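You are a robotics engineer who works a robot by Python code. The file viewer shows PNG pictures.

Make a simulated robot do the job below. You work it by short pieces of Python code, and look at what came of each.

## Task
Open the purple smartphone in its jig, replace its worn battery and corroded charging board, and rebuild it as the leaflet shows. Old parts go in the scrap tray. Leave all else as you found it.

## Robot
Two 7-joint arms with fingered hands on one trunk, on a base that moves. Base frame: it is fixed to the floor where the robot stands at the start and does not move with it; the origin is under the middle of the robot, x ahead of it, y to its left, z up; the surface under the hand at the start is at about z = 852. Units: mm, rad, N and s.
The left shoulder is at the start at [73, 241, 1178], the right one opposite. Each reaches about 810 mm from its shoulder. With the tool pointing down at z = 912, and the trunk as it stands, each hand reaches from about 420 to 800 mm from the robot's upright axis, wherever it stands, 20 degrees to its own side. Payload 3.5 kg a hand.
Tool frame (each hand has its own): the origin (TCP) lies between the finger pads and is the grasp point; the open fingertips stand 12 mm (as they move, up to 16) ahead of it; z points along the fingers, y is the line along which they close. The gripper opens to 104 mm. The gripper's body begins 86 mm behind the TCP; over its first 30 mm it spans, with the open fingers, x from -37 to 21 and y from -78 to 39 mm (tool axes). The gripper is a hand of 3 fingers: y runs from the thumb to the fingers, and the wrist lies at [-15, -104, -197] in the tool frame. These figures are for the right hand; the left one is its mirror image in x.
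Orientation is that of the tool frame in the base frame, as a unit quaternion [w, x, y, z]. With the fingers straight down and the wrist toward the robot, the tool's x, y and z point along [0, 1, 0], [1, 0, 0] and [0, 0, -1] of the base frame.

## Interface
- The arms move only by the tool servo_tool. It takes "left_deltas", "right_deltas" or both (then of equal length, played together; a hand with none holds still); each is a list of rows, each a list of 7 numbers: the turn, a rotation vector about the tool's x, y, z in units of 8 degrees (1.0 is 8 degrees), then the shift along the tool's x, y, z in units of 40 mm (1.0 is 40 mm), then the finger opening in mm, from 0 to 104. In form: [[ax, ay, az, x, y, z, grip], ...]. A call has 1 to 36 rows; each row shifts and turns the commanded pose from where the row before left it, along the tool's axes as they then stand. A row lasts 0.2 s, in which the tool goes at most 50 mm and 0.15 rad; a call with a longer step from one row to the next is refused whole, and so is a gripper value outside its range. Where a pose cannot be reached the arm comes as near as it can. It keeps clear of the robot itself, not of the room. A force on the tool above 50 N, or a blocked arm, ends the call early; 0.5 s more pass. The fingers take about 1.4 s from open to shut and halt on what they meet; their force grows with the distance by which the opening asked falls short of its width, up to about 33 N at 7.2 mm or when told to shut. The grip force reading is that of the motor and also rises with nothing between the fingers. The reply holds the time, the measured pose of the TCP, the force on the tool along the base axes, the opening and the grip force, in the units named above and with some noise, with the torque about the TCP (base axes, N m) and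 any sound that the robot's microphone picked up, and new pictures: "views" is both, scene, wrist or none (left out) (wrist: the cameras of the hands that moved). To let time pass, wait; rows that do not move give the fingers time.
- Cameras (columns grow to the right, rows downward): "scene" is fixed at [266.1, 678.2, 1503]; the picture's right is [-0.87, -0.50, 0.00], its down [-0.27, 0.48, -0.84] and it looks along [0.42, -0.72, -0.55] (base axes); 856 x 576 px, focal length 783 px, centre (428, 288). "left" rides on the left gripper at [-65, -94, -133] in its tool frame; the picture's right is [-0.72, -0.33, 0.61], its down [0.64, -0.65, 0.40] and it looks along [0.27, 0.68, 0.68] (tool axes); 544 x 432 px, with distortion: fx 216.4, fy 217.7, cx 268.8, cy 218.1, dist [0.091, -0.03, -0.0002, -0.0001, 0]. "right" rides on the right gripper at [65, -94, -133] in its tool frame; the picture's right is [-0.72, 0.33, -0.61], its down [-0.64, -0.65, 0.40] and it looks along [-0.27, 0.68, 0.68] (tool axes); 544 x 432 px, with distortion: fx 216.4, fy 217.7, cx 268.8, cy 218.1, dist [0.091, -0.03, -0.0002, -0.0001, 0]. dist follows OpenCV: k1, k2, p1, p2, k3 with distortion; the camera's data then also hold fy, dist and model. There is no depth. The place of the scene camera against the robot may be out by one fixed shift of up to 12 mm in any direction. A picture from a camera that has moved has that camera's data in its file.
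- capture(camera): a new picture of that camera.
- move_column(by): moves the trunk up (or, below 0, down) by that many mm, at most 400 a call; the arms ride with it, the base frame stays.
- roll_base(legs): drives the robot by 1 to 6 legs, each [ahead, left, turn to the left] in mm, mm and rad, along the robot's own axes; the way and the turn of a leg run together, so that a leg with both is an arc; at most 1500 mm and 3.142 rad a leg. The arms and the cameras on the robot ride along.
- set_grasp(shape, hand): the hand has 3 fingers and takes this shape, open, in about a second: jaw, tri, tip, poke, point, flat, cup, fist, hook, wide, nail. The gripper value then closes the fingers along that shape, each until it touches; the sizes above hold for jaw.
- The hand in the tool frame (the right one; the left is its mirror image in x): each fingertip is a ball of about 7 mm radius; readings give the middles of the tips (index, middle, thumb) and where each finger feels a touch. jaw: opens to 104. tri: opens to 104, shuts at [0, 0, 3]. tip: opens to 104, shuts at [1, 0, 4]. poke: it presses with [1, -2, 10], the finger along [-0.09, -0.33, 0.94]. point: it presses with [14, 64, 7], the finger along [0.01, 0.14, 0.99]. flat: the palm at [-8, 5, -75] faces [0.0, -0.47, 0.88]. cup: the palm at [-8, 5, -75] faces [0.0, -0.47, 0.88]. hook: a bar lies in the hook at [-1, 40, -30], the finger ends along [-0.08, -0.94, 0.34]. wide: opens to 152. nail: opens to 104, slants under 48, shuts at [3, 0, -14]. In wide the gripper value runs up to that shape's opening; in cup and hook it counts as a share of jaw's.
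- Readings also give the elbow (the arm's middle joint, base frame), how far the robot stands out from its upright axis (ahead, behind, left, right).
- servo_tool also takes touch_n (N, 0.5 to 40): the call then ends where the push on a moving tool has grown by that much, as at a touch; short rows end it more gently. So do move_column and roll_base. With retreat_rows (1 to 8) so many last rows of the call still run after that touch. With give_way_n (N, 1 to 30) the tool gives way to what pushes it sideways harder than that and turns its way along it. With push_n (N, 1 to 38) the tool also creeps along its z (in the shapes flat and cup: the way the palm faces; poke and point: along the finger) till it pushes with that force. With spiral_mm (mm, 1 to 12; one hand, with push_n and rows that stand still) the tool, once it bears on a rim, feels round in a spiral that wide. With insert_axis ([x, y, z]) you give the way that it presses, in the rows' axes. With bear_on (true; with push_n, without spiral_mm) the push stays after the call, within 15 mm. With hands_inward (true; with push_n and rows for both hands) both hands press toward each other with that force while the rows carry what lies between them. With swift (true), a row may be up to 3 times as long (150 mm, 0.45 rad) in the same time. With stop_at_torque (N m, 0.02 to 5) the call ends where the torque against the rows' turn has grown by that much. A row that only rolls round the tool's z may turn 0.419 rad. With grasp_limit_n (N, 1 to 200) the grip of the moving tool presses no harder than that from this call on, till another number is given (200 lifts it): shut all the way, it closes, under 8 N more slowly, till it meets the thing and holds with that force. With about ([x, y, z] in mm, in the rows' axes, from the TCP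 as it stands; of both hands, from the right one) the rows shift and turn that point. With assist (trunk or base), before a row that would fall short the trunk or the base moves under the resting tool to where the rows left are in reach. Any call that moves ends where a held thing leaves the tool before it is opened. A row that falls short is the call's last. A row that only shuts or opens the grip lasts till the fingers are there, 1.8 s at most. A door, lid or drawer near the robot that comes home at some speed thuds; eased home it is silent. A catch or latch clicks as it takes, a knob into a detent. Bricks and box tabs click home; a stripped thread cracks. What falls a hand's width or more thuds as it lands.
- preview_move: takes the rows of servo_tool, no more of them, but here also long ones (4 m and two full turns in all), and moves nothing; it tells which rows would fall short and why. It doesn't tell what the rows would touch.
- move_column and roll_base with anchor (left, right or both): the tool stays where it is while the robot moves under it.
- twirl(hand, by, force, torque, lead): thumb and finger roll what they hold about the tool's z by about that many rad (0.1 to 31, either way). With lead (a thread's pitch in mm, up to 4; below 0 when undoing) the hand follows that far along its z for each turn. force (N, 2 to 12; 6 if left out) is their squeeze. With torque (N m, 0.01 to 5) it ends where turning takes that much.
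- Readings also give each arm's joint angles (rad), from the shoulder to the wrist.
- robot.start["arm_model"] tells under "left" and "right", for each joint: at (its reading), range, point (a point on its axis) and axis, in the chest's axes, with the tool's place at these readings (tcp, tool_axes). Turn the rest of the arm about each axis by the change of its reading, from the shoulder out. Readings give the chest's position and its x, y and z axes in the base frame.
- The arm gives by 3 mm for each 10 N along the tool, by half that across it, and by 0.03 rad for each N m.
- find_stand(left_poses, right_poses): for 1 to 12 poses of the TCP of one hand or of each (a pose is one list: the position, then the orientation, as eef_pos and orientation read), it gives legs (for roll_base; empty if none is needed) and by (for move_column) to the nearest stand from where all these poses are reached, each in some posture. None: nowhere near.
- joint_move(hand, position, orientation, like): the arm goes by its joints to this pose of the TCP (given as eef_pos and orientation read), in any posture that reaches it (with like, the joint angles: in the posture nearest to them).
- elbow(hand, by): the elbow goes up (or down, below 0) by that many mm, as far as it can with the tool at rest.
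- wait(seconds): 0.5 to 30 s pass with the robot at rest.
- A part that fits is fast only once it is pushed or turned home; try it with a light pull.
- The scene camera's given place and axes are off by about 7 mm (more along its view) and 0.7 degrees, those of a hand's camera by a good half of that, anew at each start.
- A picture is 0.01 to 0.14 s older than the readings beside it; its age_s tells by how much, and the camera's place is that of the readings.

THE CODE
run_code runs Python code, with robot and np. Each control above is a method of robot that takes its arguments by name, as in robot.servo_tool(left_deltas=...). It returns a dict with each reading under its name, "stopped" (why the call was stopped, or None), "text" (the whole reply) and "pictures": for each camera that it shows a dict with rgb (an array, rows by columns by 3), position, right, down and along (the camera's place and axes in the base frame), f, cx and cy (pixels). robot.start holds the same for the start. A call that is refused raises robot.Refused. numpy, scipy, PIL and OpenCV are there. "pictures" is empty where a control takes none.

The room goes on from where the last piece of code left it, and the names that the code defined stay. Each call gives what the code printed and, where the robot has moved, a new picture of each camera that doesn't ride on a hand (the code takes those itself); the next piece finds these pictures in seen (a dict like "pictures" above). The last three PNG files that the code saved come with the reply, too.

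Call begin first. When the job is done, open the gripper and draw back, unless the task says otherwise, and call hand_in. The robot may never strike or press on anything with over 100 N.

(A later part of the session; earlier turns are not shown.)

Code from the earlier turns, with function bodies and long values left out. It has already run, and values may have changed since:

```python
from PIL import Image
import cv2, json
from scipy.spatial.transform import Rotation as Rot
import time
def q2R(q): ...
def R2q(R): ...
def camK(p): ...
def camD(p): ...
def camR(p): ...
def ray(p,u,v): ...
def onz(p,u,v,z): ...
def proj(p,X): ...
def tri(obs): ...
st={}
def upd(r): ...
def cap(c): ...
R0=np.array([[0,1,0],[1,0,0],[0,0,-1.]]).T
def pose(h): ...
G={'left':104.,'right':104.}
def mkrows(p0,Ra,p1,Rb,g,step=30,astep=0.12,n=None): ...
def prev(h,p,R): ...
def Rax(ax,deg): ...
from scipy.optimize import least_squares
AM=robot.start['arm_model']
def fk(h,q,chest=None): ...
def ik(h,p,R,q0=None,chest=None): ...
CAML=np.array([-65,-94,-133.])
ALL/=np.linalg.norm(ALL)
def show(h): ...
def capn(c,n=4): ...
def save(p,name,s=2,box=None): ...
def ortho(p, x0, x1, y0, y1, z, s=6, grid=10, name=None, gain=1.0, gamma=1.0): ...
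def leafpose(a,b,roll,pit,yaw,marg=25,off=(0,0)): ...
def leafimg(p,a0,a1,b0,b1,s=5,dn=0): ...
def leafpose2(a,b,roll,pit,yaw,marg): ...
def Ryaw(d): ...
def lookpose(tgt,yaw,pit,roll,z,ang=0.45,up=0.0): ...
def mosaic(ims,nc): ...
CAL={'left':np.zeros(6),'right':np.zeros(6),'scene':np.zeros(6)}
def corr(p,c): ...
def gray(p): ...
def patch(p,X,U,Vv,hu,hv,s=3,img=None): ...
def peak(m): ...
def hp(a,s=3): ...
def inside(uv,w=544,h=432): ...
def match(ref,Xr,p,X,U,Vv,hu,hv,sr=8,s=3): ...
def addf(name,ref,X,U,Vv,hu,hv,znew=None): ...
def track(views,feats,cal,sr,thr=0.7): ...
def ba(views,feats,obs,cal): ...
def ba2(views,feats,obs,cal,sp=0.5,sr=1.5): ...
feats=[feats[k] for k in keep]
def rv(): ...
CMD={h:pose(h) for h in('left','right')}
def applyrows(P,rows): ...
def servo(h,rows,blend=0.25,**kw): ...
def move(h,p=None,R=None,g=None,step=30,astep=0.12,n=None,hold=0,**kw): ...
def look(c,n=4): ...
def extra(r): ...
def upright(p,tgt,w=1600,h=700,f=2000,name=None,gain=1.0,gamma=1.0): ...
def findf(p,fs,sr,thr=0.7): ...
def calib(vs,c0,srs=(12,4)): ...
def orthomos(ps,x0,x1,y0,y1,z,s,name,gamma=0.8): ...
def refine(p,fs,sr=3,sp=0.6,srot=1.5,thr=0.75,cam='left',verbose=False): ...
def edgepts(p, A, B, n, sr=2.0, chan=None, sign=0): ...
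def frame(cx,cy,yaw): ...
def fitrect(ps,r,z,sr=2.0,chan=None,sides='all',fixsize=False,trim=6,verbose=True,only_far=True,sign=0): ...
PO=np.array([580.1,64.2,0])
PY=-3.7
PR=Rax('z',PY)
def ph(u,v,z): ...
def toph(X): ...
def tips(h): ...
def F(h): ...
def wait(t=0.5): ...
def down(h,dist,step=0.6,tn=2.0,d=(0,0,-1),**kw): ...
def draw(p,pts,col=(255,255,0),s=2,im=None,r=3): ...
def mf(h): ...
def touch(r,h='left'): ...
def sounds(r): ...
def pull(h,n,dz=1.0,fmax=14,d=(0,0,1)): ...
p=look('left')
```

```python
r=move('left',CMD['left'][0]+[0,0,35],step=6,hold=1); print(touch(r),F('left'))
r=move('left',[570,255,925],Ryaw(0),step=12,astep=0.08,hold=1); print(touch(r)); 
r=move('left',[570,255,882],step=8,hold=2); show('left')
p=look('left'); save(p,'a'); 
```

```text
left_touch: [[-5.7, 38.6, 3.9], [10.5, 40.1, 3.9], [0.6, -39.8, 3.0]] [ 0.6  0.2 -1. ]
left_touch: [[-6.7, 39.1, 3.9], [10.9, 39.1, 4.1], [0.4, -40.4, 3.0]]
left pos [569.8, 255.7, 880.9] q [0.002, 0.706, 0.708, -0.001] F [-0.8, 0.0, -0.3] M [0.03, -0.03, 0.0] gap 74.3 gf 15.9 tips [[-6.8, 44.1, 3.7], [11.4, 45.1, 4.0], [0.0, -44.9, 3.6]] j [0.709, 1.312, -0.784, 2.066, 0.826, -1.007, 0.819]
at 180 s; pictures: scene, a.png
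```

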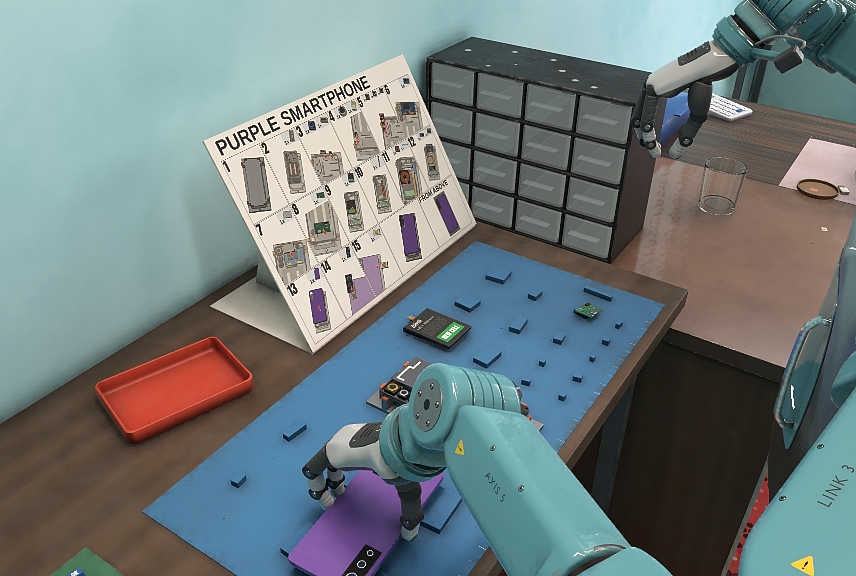

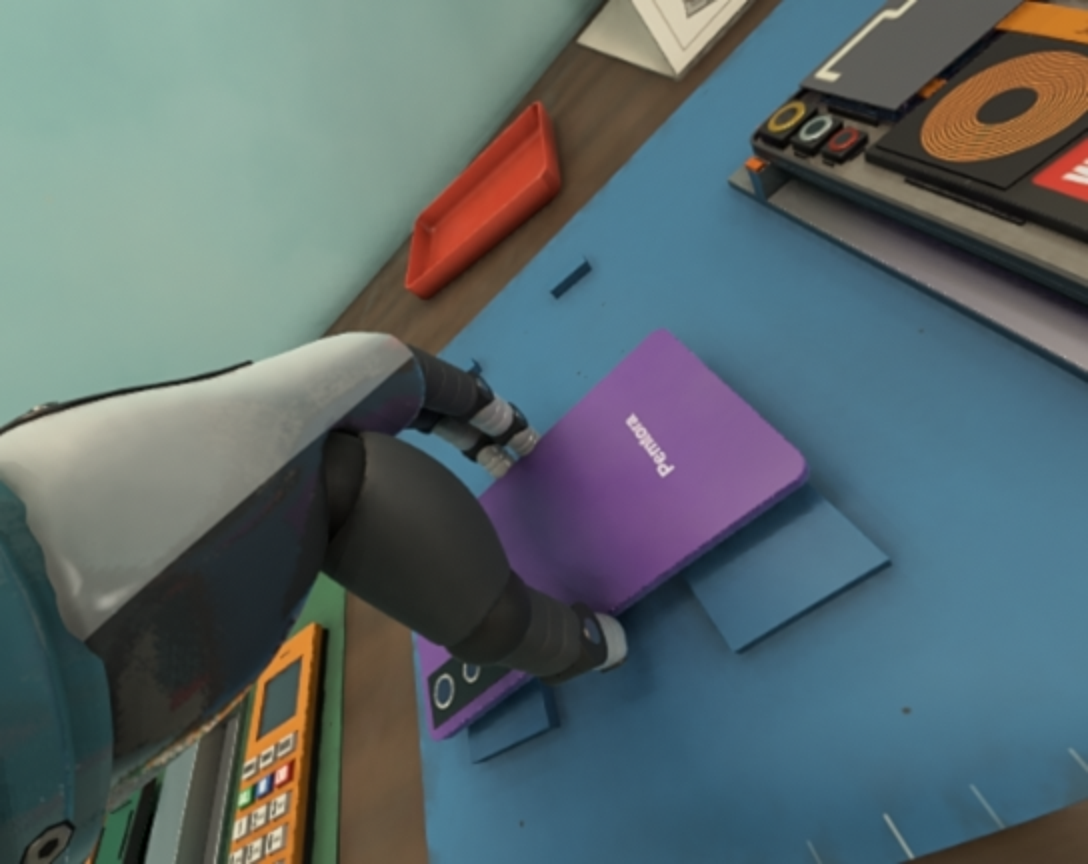

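```python
move('left',[570,255,872],step=3)
r=down('left',9,step=0.6,tn=2.0); show('left'); COVrest=pose('left')
r=move('left',g=84,hold=3); r=move('left',g=98,hold=2); show('left'); extra(r)
COVp=look('left')
move('left',[570,255,930],step=10,hold=1); save(look('left'),'b',1.5)
IV=[]
move('left',[600,200,940],g=10)
for tgt,yaw,pit,roll,z,ang in [((60,0),0,0,0,905,.68),((10,0),0,0,0,905,.68),((-45,0),0,0,0,905,.68),((-45,0),-45,0,0,905,.68),((10,0),-45,0,0,905,.68),((60,0),-45,0,0,905,.68)]:
    p,R=lookpose(ph(*tgt,880),yaw,pit,roll,z,ang,up=-0.3)
    move('left',p+[0,0,12],R,step=25); move('left',p,R,step=10,hold=2); IV.append(look('left',6))
def po(p,u0,u1,v0,v1,z,s=8,name=None,gamma=0.75,gain=1.0,grid=10,O=None,Rm=None):
    # top view in the phone frame: up=+u, left=+v
    O=PO if O is None else O; Rm=PR if Rm is None else Rm
    us=u1-(np.arange(int((u1-u0)*s))+.5)/s; vs=v1-(np.arange(int((v1-v0)*s))+.5)/s
    U,Vv=np.meshgrid(us,vs,indexing='ij')
    uv=proj(p,O+np.stack([U,Vv,np.full_like(U,z)],-1)@Rm.T).astype(np.float32)
    a=cv2.remap(p['rgb'].astype(np.float32),uv[...,0],uv[...,1],cv2.INTER_CUBIC)
    a=np.clip(255*np.clip(a*gain/255,0,1)**gamma,0,255).astype(np.uint8).copy()
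    if grid:
        for x in np.arange(np.ceil(u0/grid)*grid,u1,grid):
            v=int((u1-x)*s); cv2.line(a,(0,v),(8,v),(255,255,0),1); cv2.line(a,(a.shape[1]-8,v),(a.shape[1],v),(255,255,0),1); cv2.putText(a,str(int(x)),(9,v+4),0,0.4,(255,255,0),1)
        for y in np.arange(np.ceil(v0/grid)*grid,v1,grid):
            u=int((v1-y)*s); cv2.line(a,(u,0),(u,8),(255,255,0),1); cv2.line(a,(u,a.shape[0]-8),(u,a.shape[0]),(255,255,0),1); cv2.putText(a,str(int(y)),(u-8,20),0,0.4,(255,255,0),1)
    if name: Image.fromarray(a).save(name+'.png')
    return a
save(np.hstack([po(p,-95,95,-48,48,880,6.5) for p in IV[:3]]),'a',1)
```

```text
STOPPED: stopped in row 11 (left hand): the force on the tool changed by as much as was asked; the commanded pose now lies on the row's line, as far along as the tool got
left pos [570.8, 256.7, 866.3] q [0.001, 0.707, 0.707, -0.001] F [-0.1, 0.5, 0.9] M [0.0, -0.01, -0.04] gap 74.0 gf 15.8 tips [[-6.8, 44.1, 3.7], [10.6, 45.5, 4.5], [0.3, -44.9, 3.3]] j [0.682, 1.299, -0.796, 2.049, 0.791, -0.981, 0.829]
left pos [570.8, 256.8, 866.1] q [0.002, 0.706, 0.708, 0.0] F [-0.6, 0.0, -0.2] M [-0.03, 0.0, 0.01] gap 96.1 gf 0.0 tips [[-6.1, 56.4, 3.8], [12.1, 56.3, 3.8], [0.2, -57.6, 2.2]] j [0.682, 1.299, -0.796, 2.049, 0.789, -0.981, 0.831]
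  > left_mean force: [-0.12, -0.05, -0.05]
  > right_mean force: [-0.19, -0.07, 0.14]
at 203 s; pictures: scene, b.png, a.png
```

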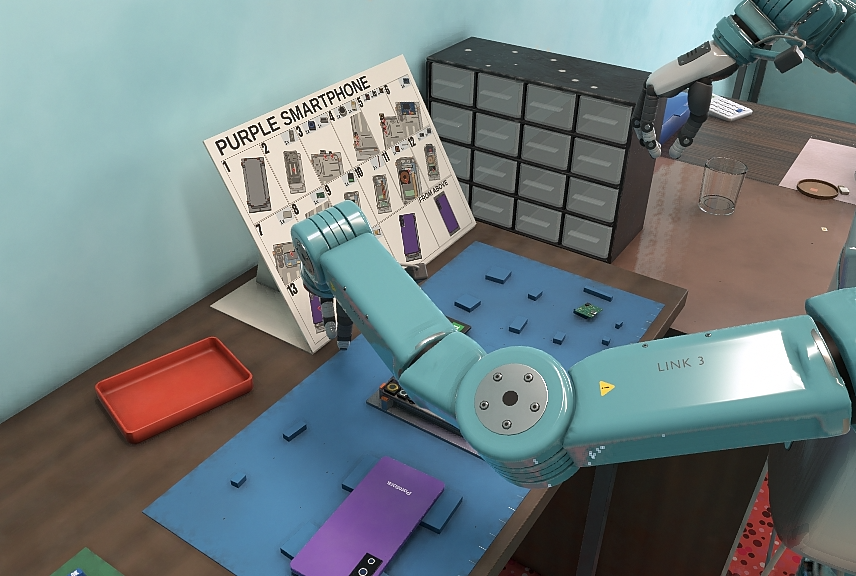

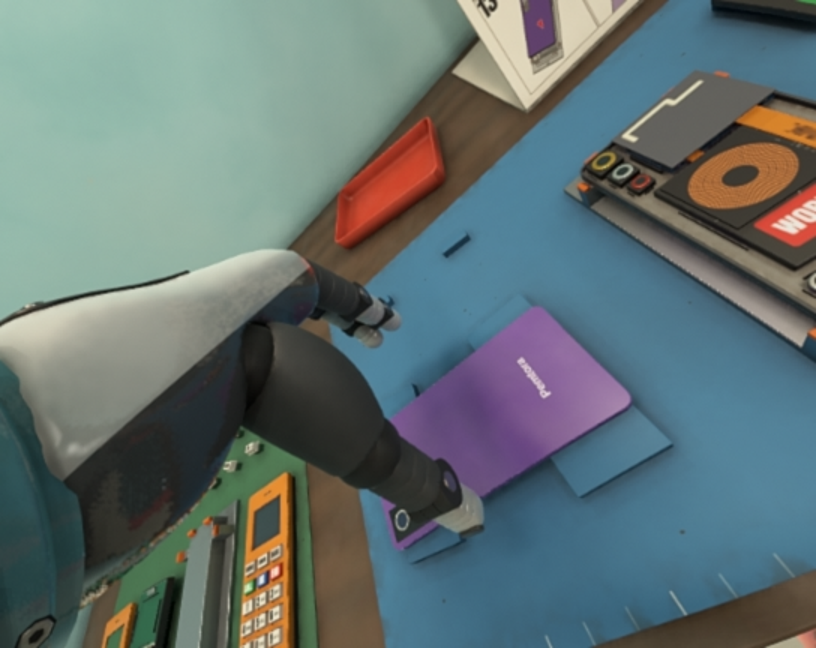

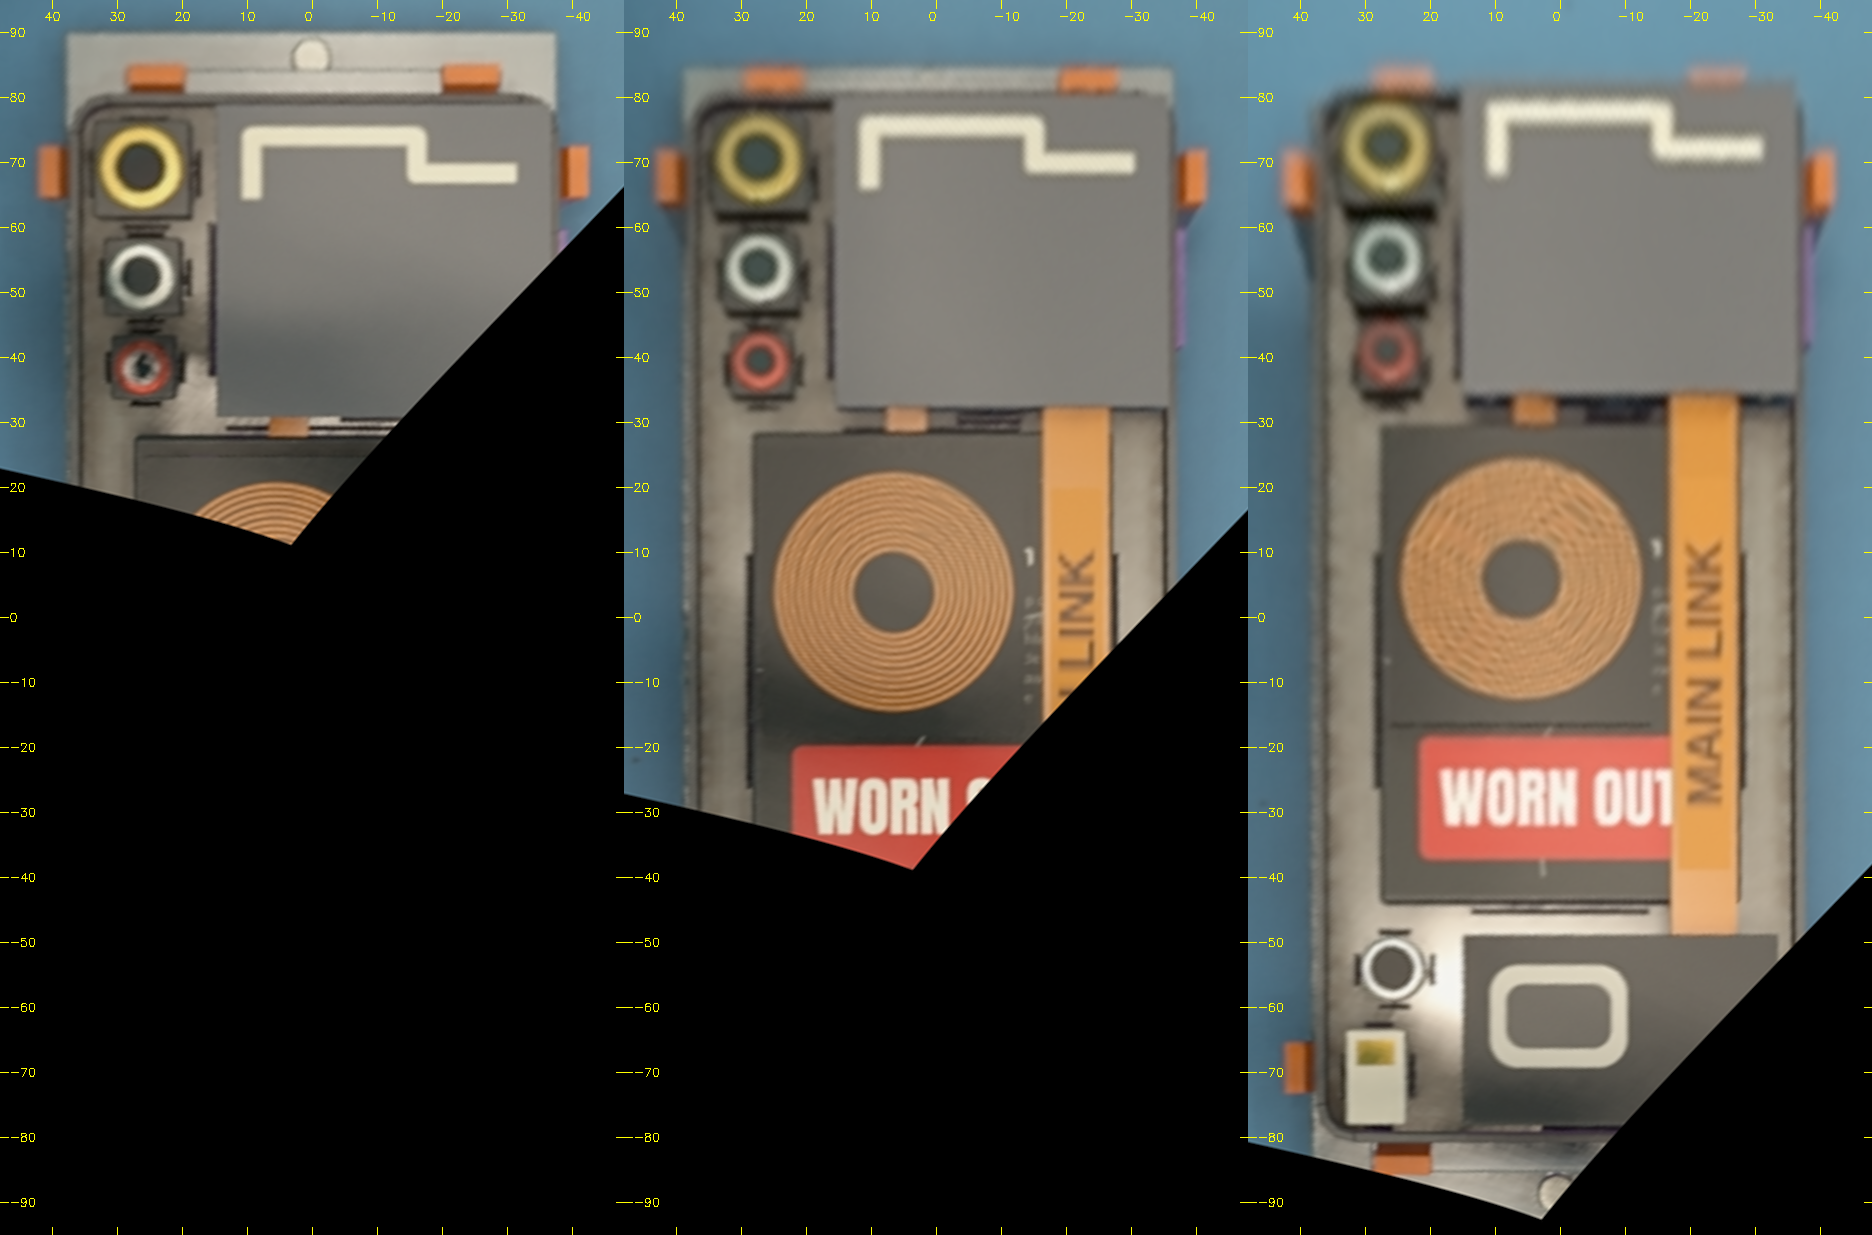

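```python
def lv(p,R,via=None,n=6,h='left'):
    q,e=ik(h,np.array(p,float),R)
    if e>2: print('unreachable',p,e); return None
    if via is not None: move(h,np.array(p)+via,R,step=25)
    move(h,p,R,step=12,hold=2); return look(h,n)
SV2=[]
SV2.append(lv([680,105,908],Rax('z',-80)@Rax('y',-48)@R0,[0,0,40]))
SV2.append(lv([630,105,908],Rax('z',-80)@Rax('y',-48)@R0))
SV2.append(lv([585,105,908],Rax('z',-80)@Rax('y',-48)@R0))
move('left',[600,130,950],Rax('z',-50)@Rax('y',-40)@R0)
SV2.append(lv([610,125,915],Rax('z',-20)@Rax('y',-42)@R0))
a=upright(SV2[0],ph(55,10,879),w=1600,h=450,f=3000,gamma=0.65)['rgb'];b=upright(SV2[1],ph(0,10,879),w=1600,h=450,f=2600,gamma=0.65)['rgb'];c=upright(SV2[2],ph(-55,10,879),w=1600,h=450,f=3000,gamma=0.65)['rgb']
save(np.vstack([a,b,c]),'a',1)
if SV2[3]: upright(SV2[3],ph(-30,0,879),w=1600,h=900,f=2200,gamma=0.65,name='b')
```

```text
at 213 s; pictures: scene, a.png, b.png
```

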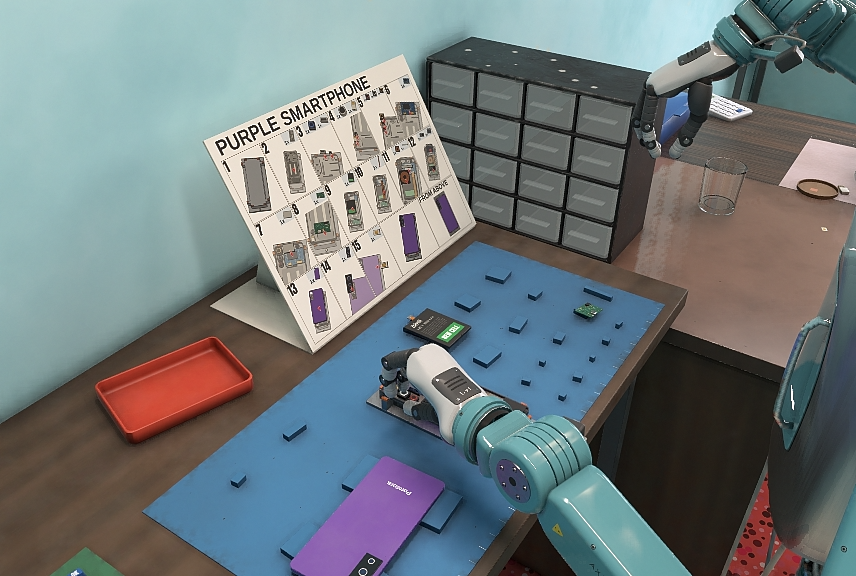

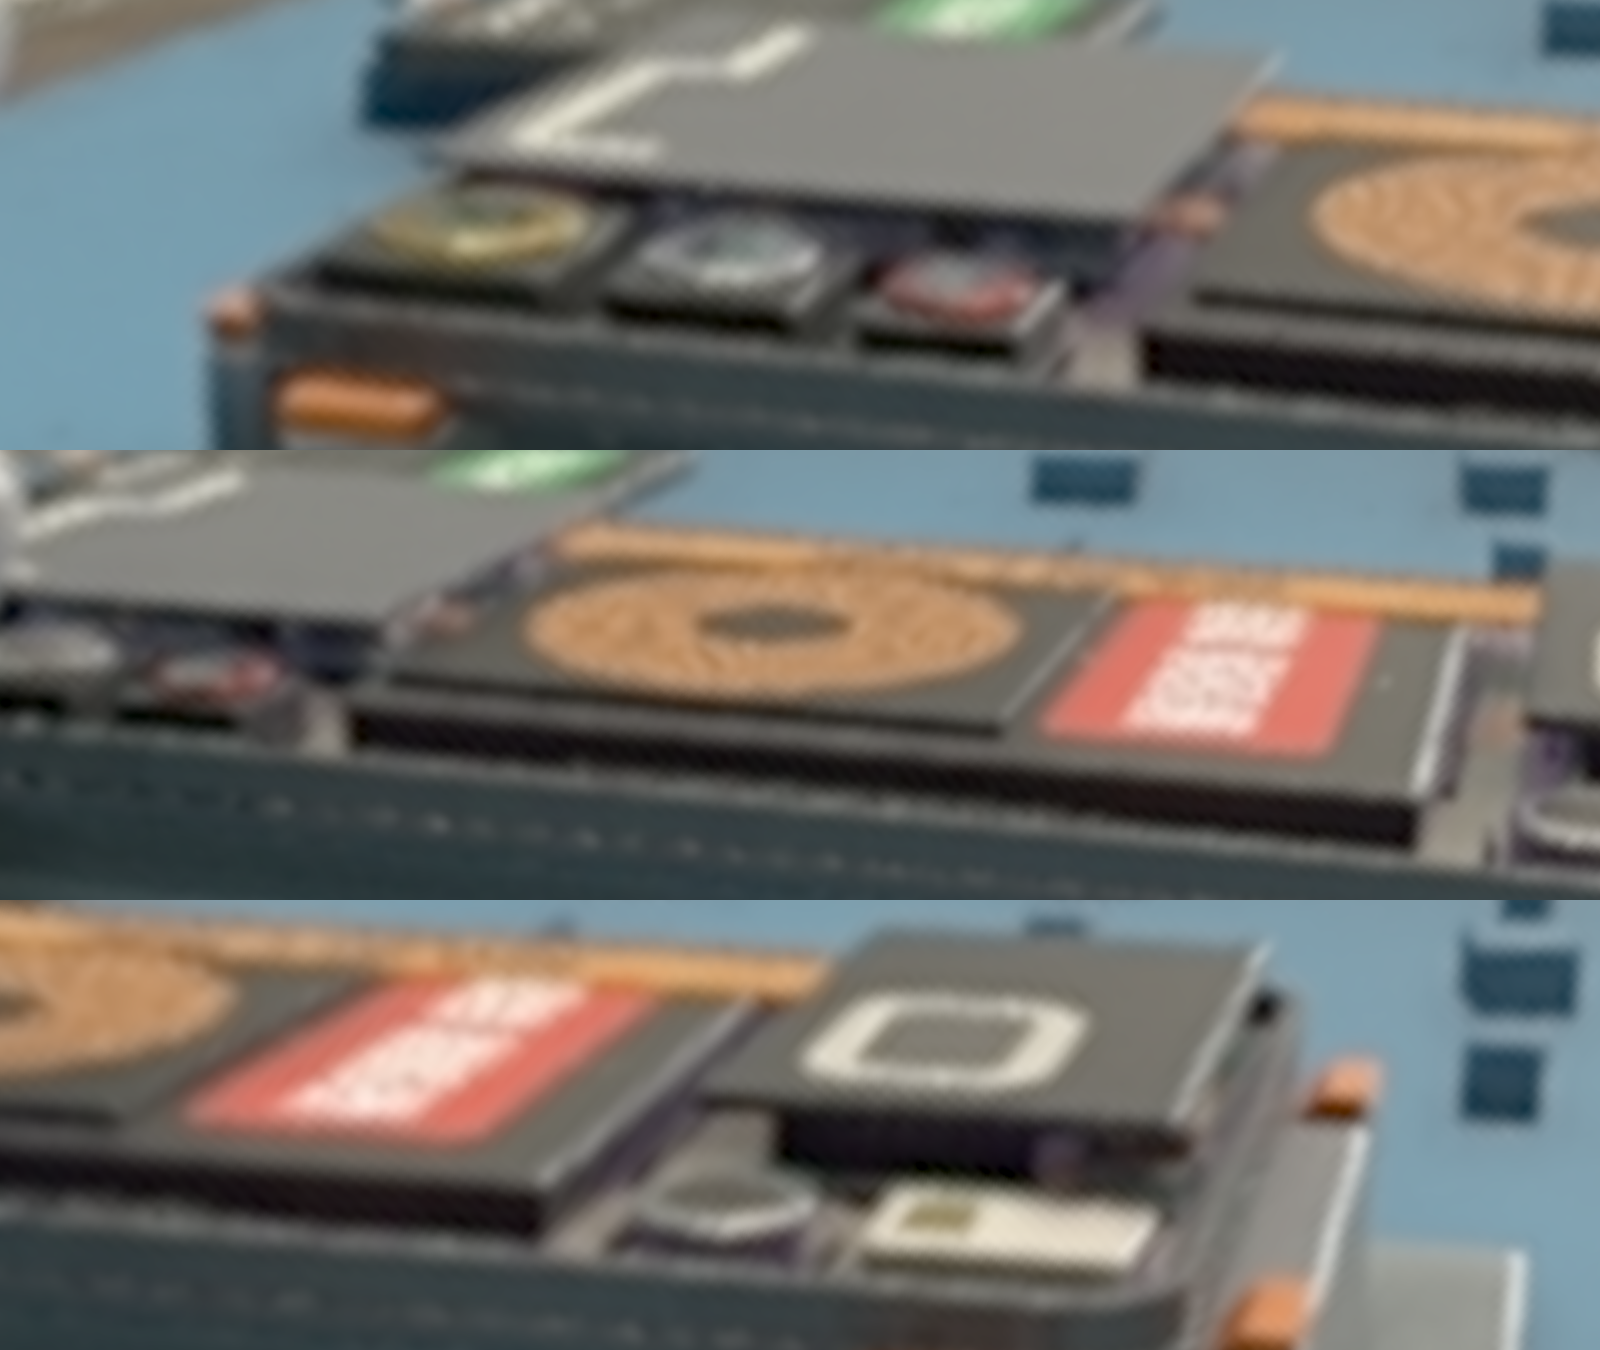

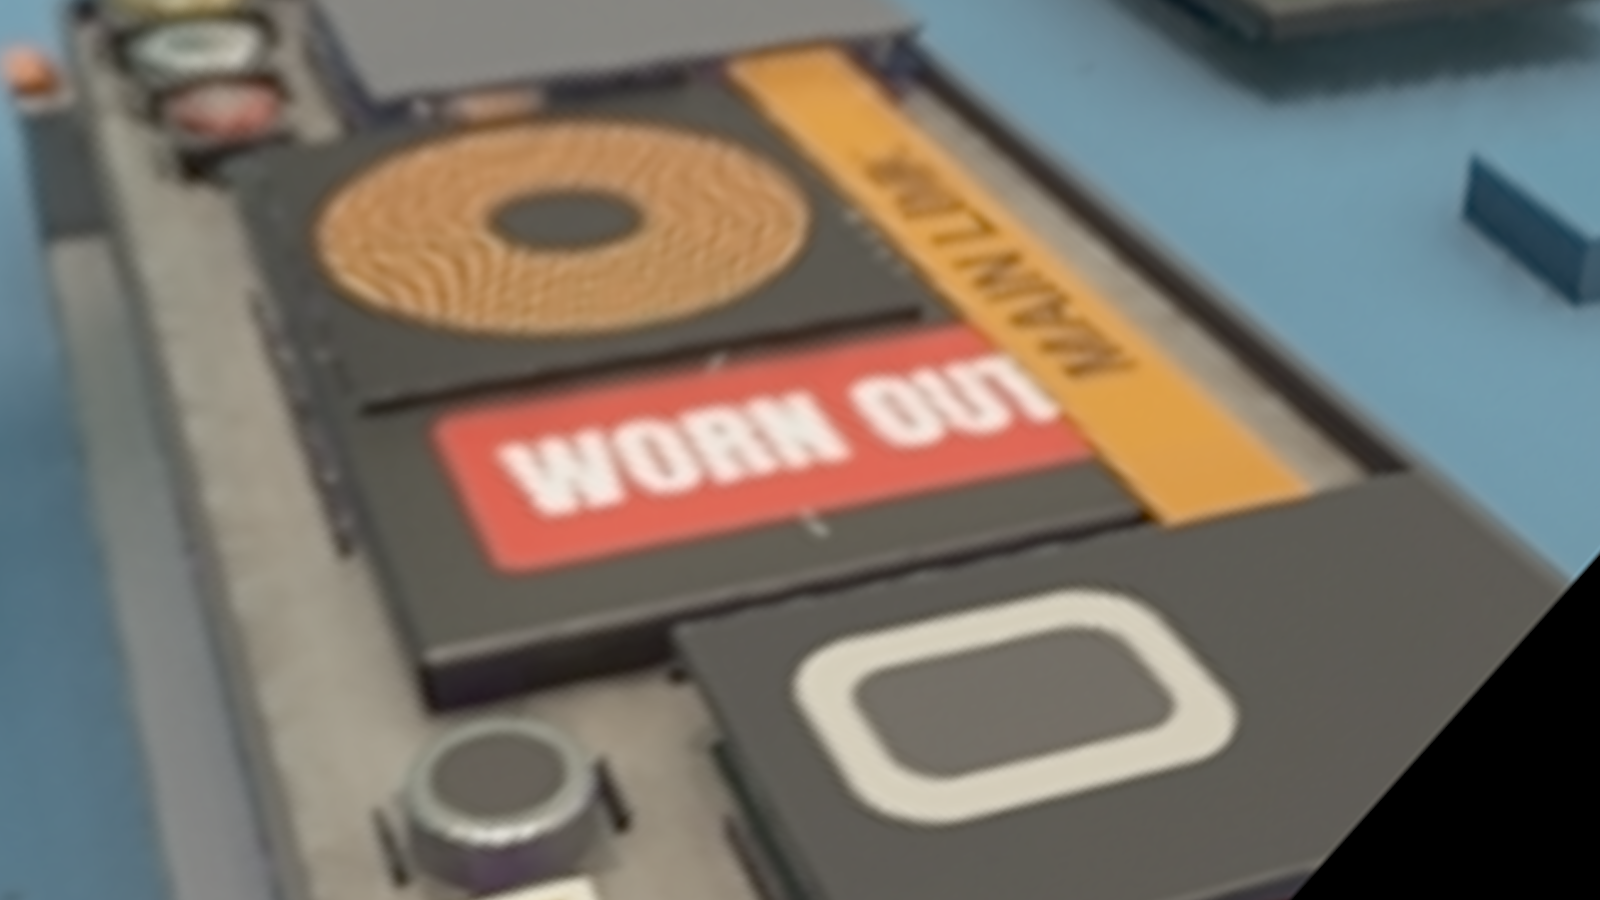

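```python
move('left',[600,130,950],Rax('z',-30)@Rax('y',-20)@R0)
for tgt,yaw,pit,roll,z,ang,up in [((-20,0),20,0,0,910,.5,0),((30,0),20,0,0,910,.5,0),((0,0),0,0,0,935,.5,-0.1),((-60,-10),-20,0,0,905,.6,-.1),((-45,0),-90,0,0,905,.5,-.2),((30,0),-80,0,0,905,.5,-.2)]:
    p,R=lookpose(ph(*tgt,880),yaw,pit,roll,z,ang,up=up)
    v=lv(p,R,[0,0,12])
    if v: IV.append(v)
PU,PV=PR[:,0],PR[:,1]
def newfeat(name,ref,uvz,hu,hv,zref=None):
    X=ph(*uvz)
    if zref: X=onz(ref,*proj(ref,ph(uvz[0],uvz[1],zref)),uvz[2])
    return dict(name=name,refp=ref,X=X,uv=proj(ref,X),U=PU,V=PV,hu=hu,hv=hv)
def solve(vs,newf,fixed,srs=(3,2),thr=0.72,verbose=True,sp=0.5,srot=1.5):
    # vs: corrected views; newf: features to be solved; fixed: landmarks
    nv=len(vs);D=np.array([v.get('d',np.zeros(6)) for v in vs]);cams=[v.get('cam','left') for v in vs]
    refi=[[j for j,v in enumerate(vs) if v['rgb'] is f['refp']['rgb']][0] for f in newf]
    for sr in srs:
        cur=[corr(v,CAL[cams[j]]+D[j]) for j,v in enumerate(vs)]
        ob=[]
        for k,f in enumerate(newf):
            f['refp']=cur[refi[k]]; n=np.cross(f['U'],f['V']);o,d=ray(f['refp'],*f['uv']);f['X']=o+d*((f['X']-o)@n)/(d@n)
            ob.append((k,refi[k],f['uv']))
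            for j,v in enumerate(cur):
                if j!=refi[k]: ob+=[(k,j,uv) for _,uv,_ in findf(v,[f],sr,thr)]
        fo=[(f['X'],j,uv) for j,v in enumerate(cur) for f,uv,_ in findf(v,fixed,sr,thr)]
        nf=len(newf);X0=np.array([f['X'] for f in newf]).reshape(-1,3)
        oK=np.array([o[0] for o in ob],int);oJ=np.array([o[1] for o in ob]+[o[1] for o in fo],int);oUV=np.array([o[2] for o in ob]+[o[2] for o in fo]);fX=np.array([o[0] for o in fo]).reshape(-1,3)
        def res(x):
            d=x[3*nf:].reshape(-1,6);X=x[:3*nf].reshape(-1,3);PX=np.vstack([X[oK],fX]);out=np.zeros_like(oUV)
            for j in range(nv):
                m=oJ==j
                if m.any(): out[m]=proj(corr(vs[j],CAL[cams[j]]+d[j]),PX[m])-oUV[m]
            return np.r_[out.ravel()/0.2,(d/np.r_[[sp]*3,[srot]*3]).ravel(),(X-X0).ravel()/10]
        ss=least_squares(res,np.r_[X0.ravel(),D.ravel()],loss='soft_l1',f_scale=1.5,max_nfev=20)
        D=ss.x[3*nf:].reshape(-1,6)
        for k,f in enumerate(newf): f['X']=ss.x[3*k:3*k+3].copy()
    rs=ss.fun[:oUV.size].reshape(-1,2)*0.2
    out=[]
    for j,v in enumerate(vs): q=corr(v,CAL[cams[j]]+D[j]);q['d']=D[j];out.append(q)
    for k,f in enumerate(newf):
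        f['refp']=out[refi[k]]; m=np.where(oK==k)[0]
        if verbose: print(f['name'],toph(f['X']),len(m),np.sqrt((rs[m]**2).mean()).round(2))
    if verbose: print('fixed obs',len(fo),'max d',np.abs(D).max(0))
    return out
FIX=[f for f in feats if f['name'] not in('lens','logo')]
NF=[newfeat('ringY',IV[0],(69,26.3,881.5),7,7,880),newfeat('ringW',IV[0],(52.5,26.3,881),6,6,880),newfeat('ringR',IV[1],(39.3,27.2,880.3),5,5,880),
    newfeat('motor',IV[2],(-54,26,879.5),5,5,880),newfeat('mic',IV[2],(-68,28.5,878.5),5,4.5,880),
    newfeat('antL',IV[0],(70.5,5,882.5),6.5,8,880),newfeat('antR',IV[0],(71,-22,882.5),6,11,880),
    newfeat('coil',IV[1],(3.8,6.7,881),9,9,880),newfeat('worn',IV[2],(-28,5,880),10,18,880),newfeat('flex',IV[2],(-9,-22,881),21,3.5,880),newfeat('spk',IV[2],(-61.5,0,882),10,12,880),
    newfeat('clipFL',IV[0],(83,24,876),3.5,6,880),newfeat('clipFR',IV[0],(83,-24.5,876),3.5,6,880),newfeat('clipLF',IV[0],(68.5,40,876),6,3,880),newfeat('clipRF',IV[0],(68.5,-40.5,876),6,3,880),newfeat('clipLN',IV[2],(-69,40,876),6,3,880)]
t=time.time(); AV=solve(IV+SV2[3:],NF,FIX,srs=(4,2)); print(time.time()-t)
```

```text
ringY [ 69.97  26.42 881.43] 11 0.07
ringW [ 53.72  26.51 880.95] 11 0.05
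ringR [ 39.82  26.72 879.54] 9 0.09
motor [-54.88  26.25 878.96] 6 0.08
mic [-68.89  28.56 879.58] 4 0.19
antL [ 71.23   5.39 882.45] 12 0.06
antR [ 71.7  -21.13 882.5 ] 13 0.06
coil [  4.1    6.19 881.76] 11 0.07
worn [-28.95   5.04 879.98] 8 0.04
flex [-10.15 -21.9  880.54] 9 0.06
spk [-62.43   0.14 882.33] 7 0.1
clipFL [ 85.6   25.16 874.37] 2 0.11
clipFR [ 85.18 -24.71 875.92] 3 0.76
clipLF [ 70.55  41.46 875.24] 10 0.24
clipRF [ 70.58 -41.17 875.74] 11 0.28
clipLN [-70.14  41.04 875.11] 5 0.4
fixed obs 50 max d [0.65 0.7  1.1  1.96 1.32 1.19]
22.79497480392456
at 228 s; pictures: scene
```

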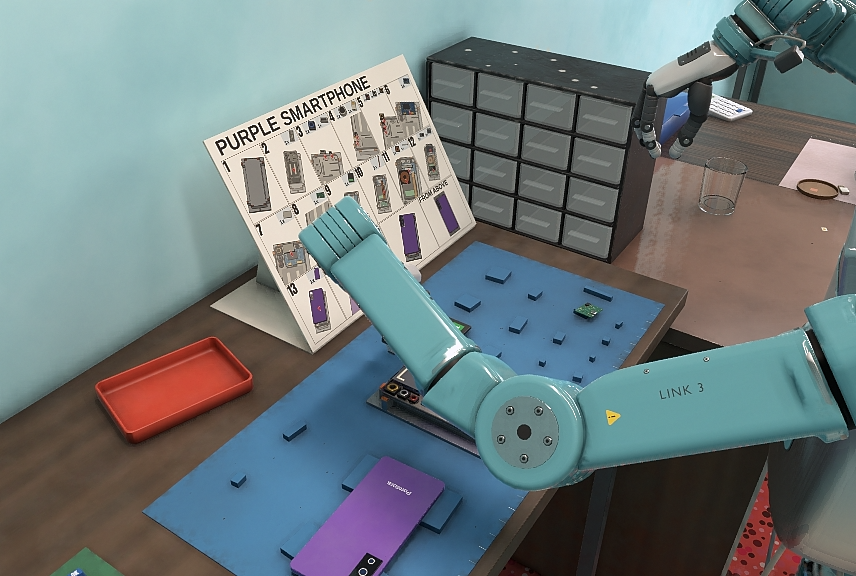

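```python
FD={f['name']:f for f in NF}
LM=[FD[n] for n in('ringY','ringW','ringR','motor','mic','clipLF','clipRF')]+[f for f in FIX]
def prect(u,v,L,W,yaw=0):
    X=ph(u,v,0); return [X[0],X[1],PY+yaw,L,W]
def rph(r): 
    l=toph([r[0],r[1],0]); return np.array([l[0],l[1],r[2]-PY,r[3],r[4]])
SEAT={}
for nm,r0,z in [('ant',prect(55.5,-10.3,47.5,50),882.45),('spk',prect(-64.5,-9.3,29,48),882.3),('bat',prect(-8,0,72,55),880.0),('coil',prect(4,6.5,41,40),881.0)]:
    r=fitrect(AV,r0,z,1.8,only_far=False,trim=4,verbose=False); r2=fitrect(AV,r0,z,1.8,only_far=True,trim=4,verbose=False); SEAT[nm]=r; print(nm,rph(r),rph(r2))
move('left',[600,60,960],Ryaw(-90))
r=upd(robot.set_grasp(shape='nail',hand='left')); show('left'); G['left']=104; CMD['left']=pose('left')
CMD['right']=pose('right')
Rv=Rax('z',10)@Rax('y',-25)@R0
p,R=Rv,None
for g in [104,80,60,54,48,44,40,30,20,10,5,0]:
    r=move('left',g=g,hold=3); print(g,st['left_finger_gap'],st['left_fingertips'],st['left_finger_force'],touch(r))
```

```text
ant [ 55.64 -10.4    0.08  47.35  50.65] [ 55.21 -10.92   0.15  48.23  51.6 ]
spk [-64.43  -9.84   0.02  29.04  49.49] [-64.94  -9.85  -0.01  30.07  49.43]
bat [-8.12  0.63  0.03 74.   55.51] [-8.25  0.4  -0.01 74.04 55.06]
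coil [ 4.63  6.87 -1.57 44.64 42.64] [ 2.87  8.03 -2.1  43.55 40.4 ]
left pos [601.0, 61.1, 956.9] q [0.0, 1.0, 0.003, -0.002] F [0.9, -0.3, -0.1] M [-0.01, 0.01, 0.01] gap 93.0 gf 0.1 tips [[0.6, 55.2, 4.0], [8.7, -4.2, -44.5], [-0.3, -58.0, 1.6]] j [1.038, 0.504, -0.513, 1.557, 1.415, -1.731, -0.846]
104 94.9 [[-0.3, 55.2, 3.5], [9.5, -4.0, -47.4], [0.4, -59.9, 2.5]] 0.0 None
80 82.6 [[-0.2, 46.9, 3.7], [9.0, -3.3, -47.9], [-0.2, -47.7, 3.4]] 0.1 None
60 60.0 [[0.0, 37.3, -5.3], [8.5, -3.9, -47.0], [-0.4, -38.1, -6.7]] 0.1 None
54 53.7 [[-0.6, 32.4, -9.2], [8.5, -3.9, -47.0], [0.0, -33.7, -10.0]] 0.1 None
48 47.9 [[-0.7, 32.1, -14.0], [8.5, -3.9, -47.0], [-0.7, -31.7, -14.0]] 0.0 None
44 43.0 [[-1.2, 29.1, -14.1], [8.5, -3.9, -47.0], [-1.0, -29.2, -15.0]] 0.0 None
40 41.2 [[-0.8, 26.8, -13.0], [8.5, -3.9, -47.0], [-2.1, -27.9, -15.0]] 0.0 None
30 30.7 [[-1.8, 22.7, -13.9], [8.5, -3.9, -47.0], [-1.8, -23.3, -15.3]] 0.0 None
20 20.1 [[-2.8, 17.2, -14.3], [8.5, -3.9, -47.0], [-1.6, -17.6, -14.5]] 0.1 None
10 9.2 [[-2.5, 13.1, -12.9], [8.5, -3.9, -47.0], [-3.5, -13.2, -14.8]] 0.0 None
5 5.2 [[-3.1, 10.2, -13.6], [8.5, -3.9, -47.0], [-1.5, -11.6, -15.2]] 0.0 None
0 0.1 [[-5.0, 2.9, -12.9], [7.9, -3.7, -54.6], [-2.1, -6.4, -15.3]] 16.1 None
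at 250 s; pictures: scene
```

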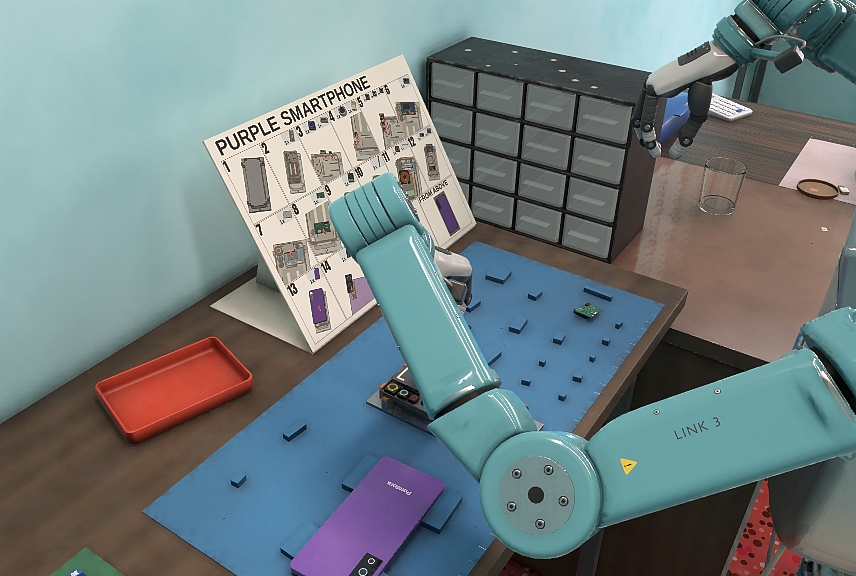

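```python
move('left',g=20,hold=2)
def viewposes(T,d,rng,h='left',ang=0.55,up=0.0,rolls=range(-180,180,15),q0=None):
    sx=1 if h=='left' else -1
    m=np.array([sx,1,1.])
    dirn=np.cos(ang)*ALL+np.sin(ang)*np.array([-0.72,-0.33,0.61])-up*np.array([0.64,-0.65,0.40]);dirn=dirn*m/np.linalg.norm(dirn)
    d=np.array(d,float);d/=np.linalg.norm(d)
    Rb=Rot.align_vectors([d],[dirn])[0].as_matrix();out=[]
    for a in rolls:
        R=Rot.from_rotvec(d*np.radians(a)).as_matrix()@Rb
        if R[2,2]>-0.2: continue
        p=np.array(T)-d*rng-R@(CAML*m)
        q,e=ik(h,p,R,q0)
        if e<1.5:
            lo,hi=np.array(AM[h]['range']).T
            out.append((a,p,R,float(np.minimum(q-lo,hi-q).min()),float(np.abs(q-np.array(st[h+'_joint angles'])).max()),fk(h,q)[2][5]))
    return out
move('left',[560,200,1000],Ryaw(-20))
r=upd(robot.set_grasp(shape='nail',hand='right')); G['right']=104; CMD['right']=pose('right')
move('right',[560,-150,1040],Ryaw(30),g=48); move('right',[620,-20,980],Ryaw(60),hold=2); show('right')
pr_,Rr_=pose('right'); T=pr_+Rr_@[0,0,-10]
for o in viewposes(T,-Rr_[:,0]*np.sign(-Rr_[0,0]),120): print(o[0],o[1],o[2][:,2],o[3:])
print(Rr_)
```

```text
right pos [620.7, -19.3, 981.5] q [-0.001, 0.26, 0.966, 0.001] F [0.0, 0.2, -0.4] M [0.03, 0.0, 0.01] gap 47.5 gf 0.0 tips [[1.2, 30.9, -13.8], [-9.4, -4.2, -46.7], [1.7, -31.0, -13.7]] j [1.517, 0.157, -1.288, 1.433, 1.216, -1.148, 0.192]
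0 [669.36   7.64 911.75] [ 0.59 -0.78 -0.22] (0.177118712940832, 1.144311287059168, array([468.32, 104.74, 926.76]))
15 [678.93  24.05 926.82] [ 0.62 -0.72 -0.31] (0.2770953617785039, 1.1491623584403514, array([476.29, 118.41, 936.95]))
30 [686.22  36.52 946.29] [ 0.67 -0.64 -0.38] (0.37886042881237175, 1.2119961081240413, array([482.67, 129.34, 950.89]))
45 [690.74  44.21 968.84] [ 0.72 -0.55 -0.42] (0.4787358894476092, 1.265180253678987, array([487.03, 136.76, 967.62]))
60 [692.19  46.58 992.93] [ 0.78 -0.45 -0.44] (0.5722083327506338, 1.304885746333947, array([489.07, 140.19, 986.02]))
75 [ 690.45   43.48 1016.92] [ 0.83 -0.36 -0.42] (0.5418574544047938, 1.3288091195742144, array([ 488.65,  139.38, 1004.82]))
90 [ 685.66   35.11 1039.17] [ 0.89 -0.27 -0.38] (0.49479907868509754, 1.3370349577009017, array([ 485.81,  134.39, 1022.75]))
105 [ 678.14   22.05 1058.16] [ 0.93 -0.19 -0.31] (0.44672756522911694, 1.3308569936362336, array([ 480.73,  125.56, 1038.58]))
120 [ 668.39    5.19 1072.61] [ 0.97 -0.13 -0.22] (0.400838228587737, 1.3115894695739736, array([ 473.77,  113.5 , 1051.24]))
[[-0.86  0.5  -0.  ]
 [ 0.5   0.86  0.  ]
 [ 0.    0.   -1.  ]]
at 258 s; pictures: scene
```

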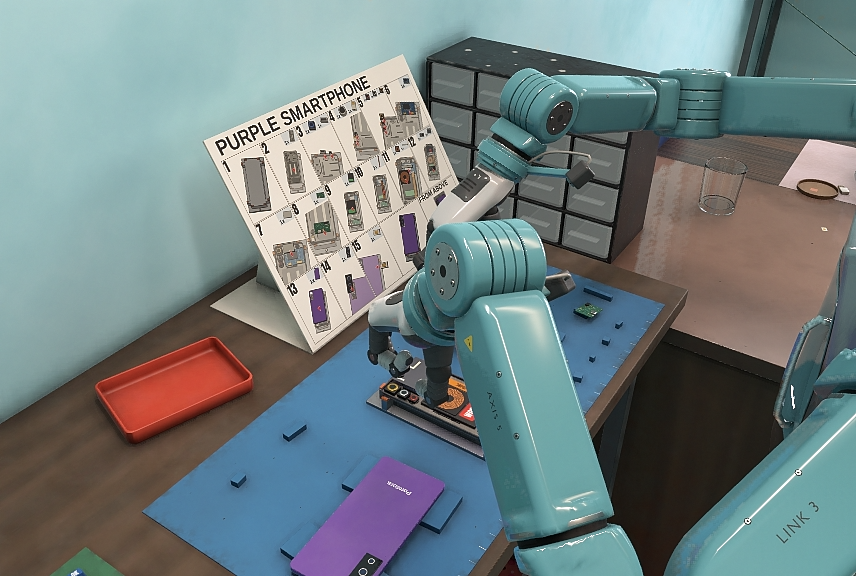

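```python
o=viewposes(T,-Rr_[:,0],130,rolls=[60])[0]
move('left',o[1]+[-30,80,0],o[2]); move('left',o[1],o[2],step=15,touch_n=4,hold=2)
def toolimg(p,h,g0=-50,g1=50,z0=-50,z1=20,s=9,x=0,gamma=0.7):
    pt,Rt=pose(h)
    Y,Z=np.meshgrid(g1-(np.arange(int((g1-g0)*s))+.5)/s,z0+(np.arange(int((z1-z0)*s))+.5)/s)
    uv=proj(p,pt+np.stack([np.full_like(Y,x),Y,Z],-1)@Rt.T).astype(np.float32)
    a=cv2.remap(p['rgb'].astype(np.float32),uv[...,0],uv[...,1],cv2.INTER_CUBIC)
    a=np.clip(255*np.clip(a/255,0,1)**gamma,0,255).astype(np.uint8).copy()
    for z in np.arange(z0,z1,10): v=int((z-z0)*s); cv2.line(a,(0,v),(12,v),(255,255,0),1); cv2.putText(a,str(z),(14,v+4),0,0.45,(255,255,0),1)
    for y in np.arange(g0,g1,10): u=int((g1-y)*s); cv2.line(a,(u,a.shape[0]-12),(u,a.shape[0]),(255,255,0),1); cv2.putText(a,str(y),(u-8,a.shape[0]-16),0,0.45,(255,255,0),1)
    for t in np.array(st[h+'_fingertips'])[[0,2]]: cv2.circle(a,(int((g1-t[1])*s),int((t[2]-z0)*s)),3,(255,0,0),1)
    return a
ims=[]
for g in [56,48,30,10]:
    move('right',g=g,hold=4); p=look('left',6); ims.append(toolimg(p,'right')); print(g,st['right_finger_gap'],st['right_fingertips'])
save(mosaic(ims,2),'a',1); save(p,'b',1.5)
```

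```text
56 55.9 [[-0.9, 35.8, -7.1], [-9.4, -4.2, -46.7], [0.4, -36.0, -8.8]]
48 48.9 [[1.3, 31.0, -14.2], [-9.4, -4.2, -46.7], [1.1, -31.8, -14.0]]
30 30.7 [[2.4, 22.6, -14.4], [-9.4, -4.2, -46.7], [2.1, -23.3, -14.5]]
10 10.0 [[3.0, 12.6, -14.8], [-9.4, -4.2, -46.7], [3.6, -13.6, -15.1]]
at 272 s; pictures: scene, a.png, b.png
```

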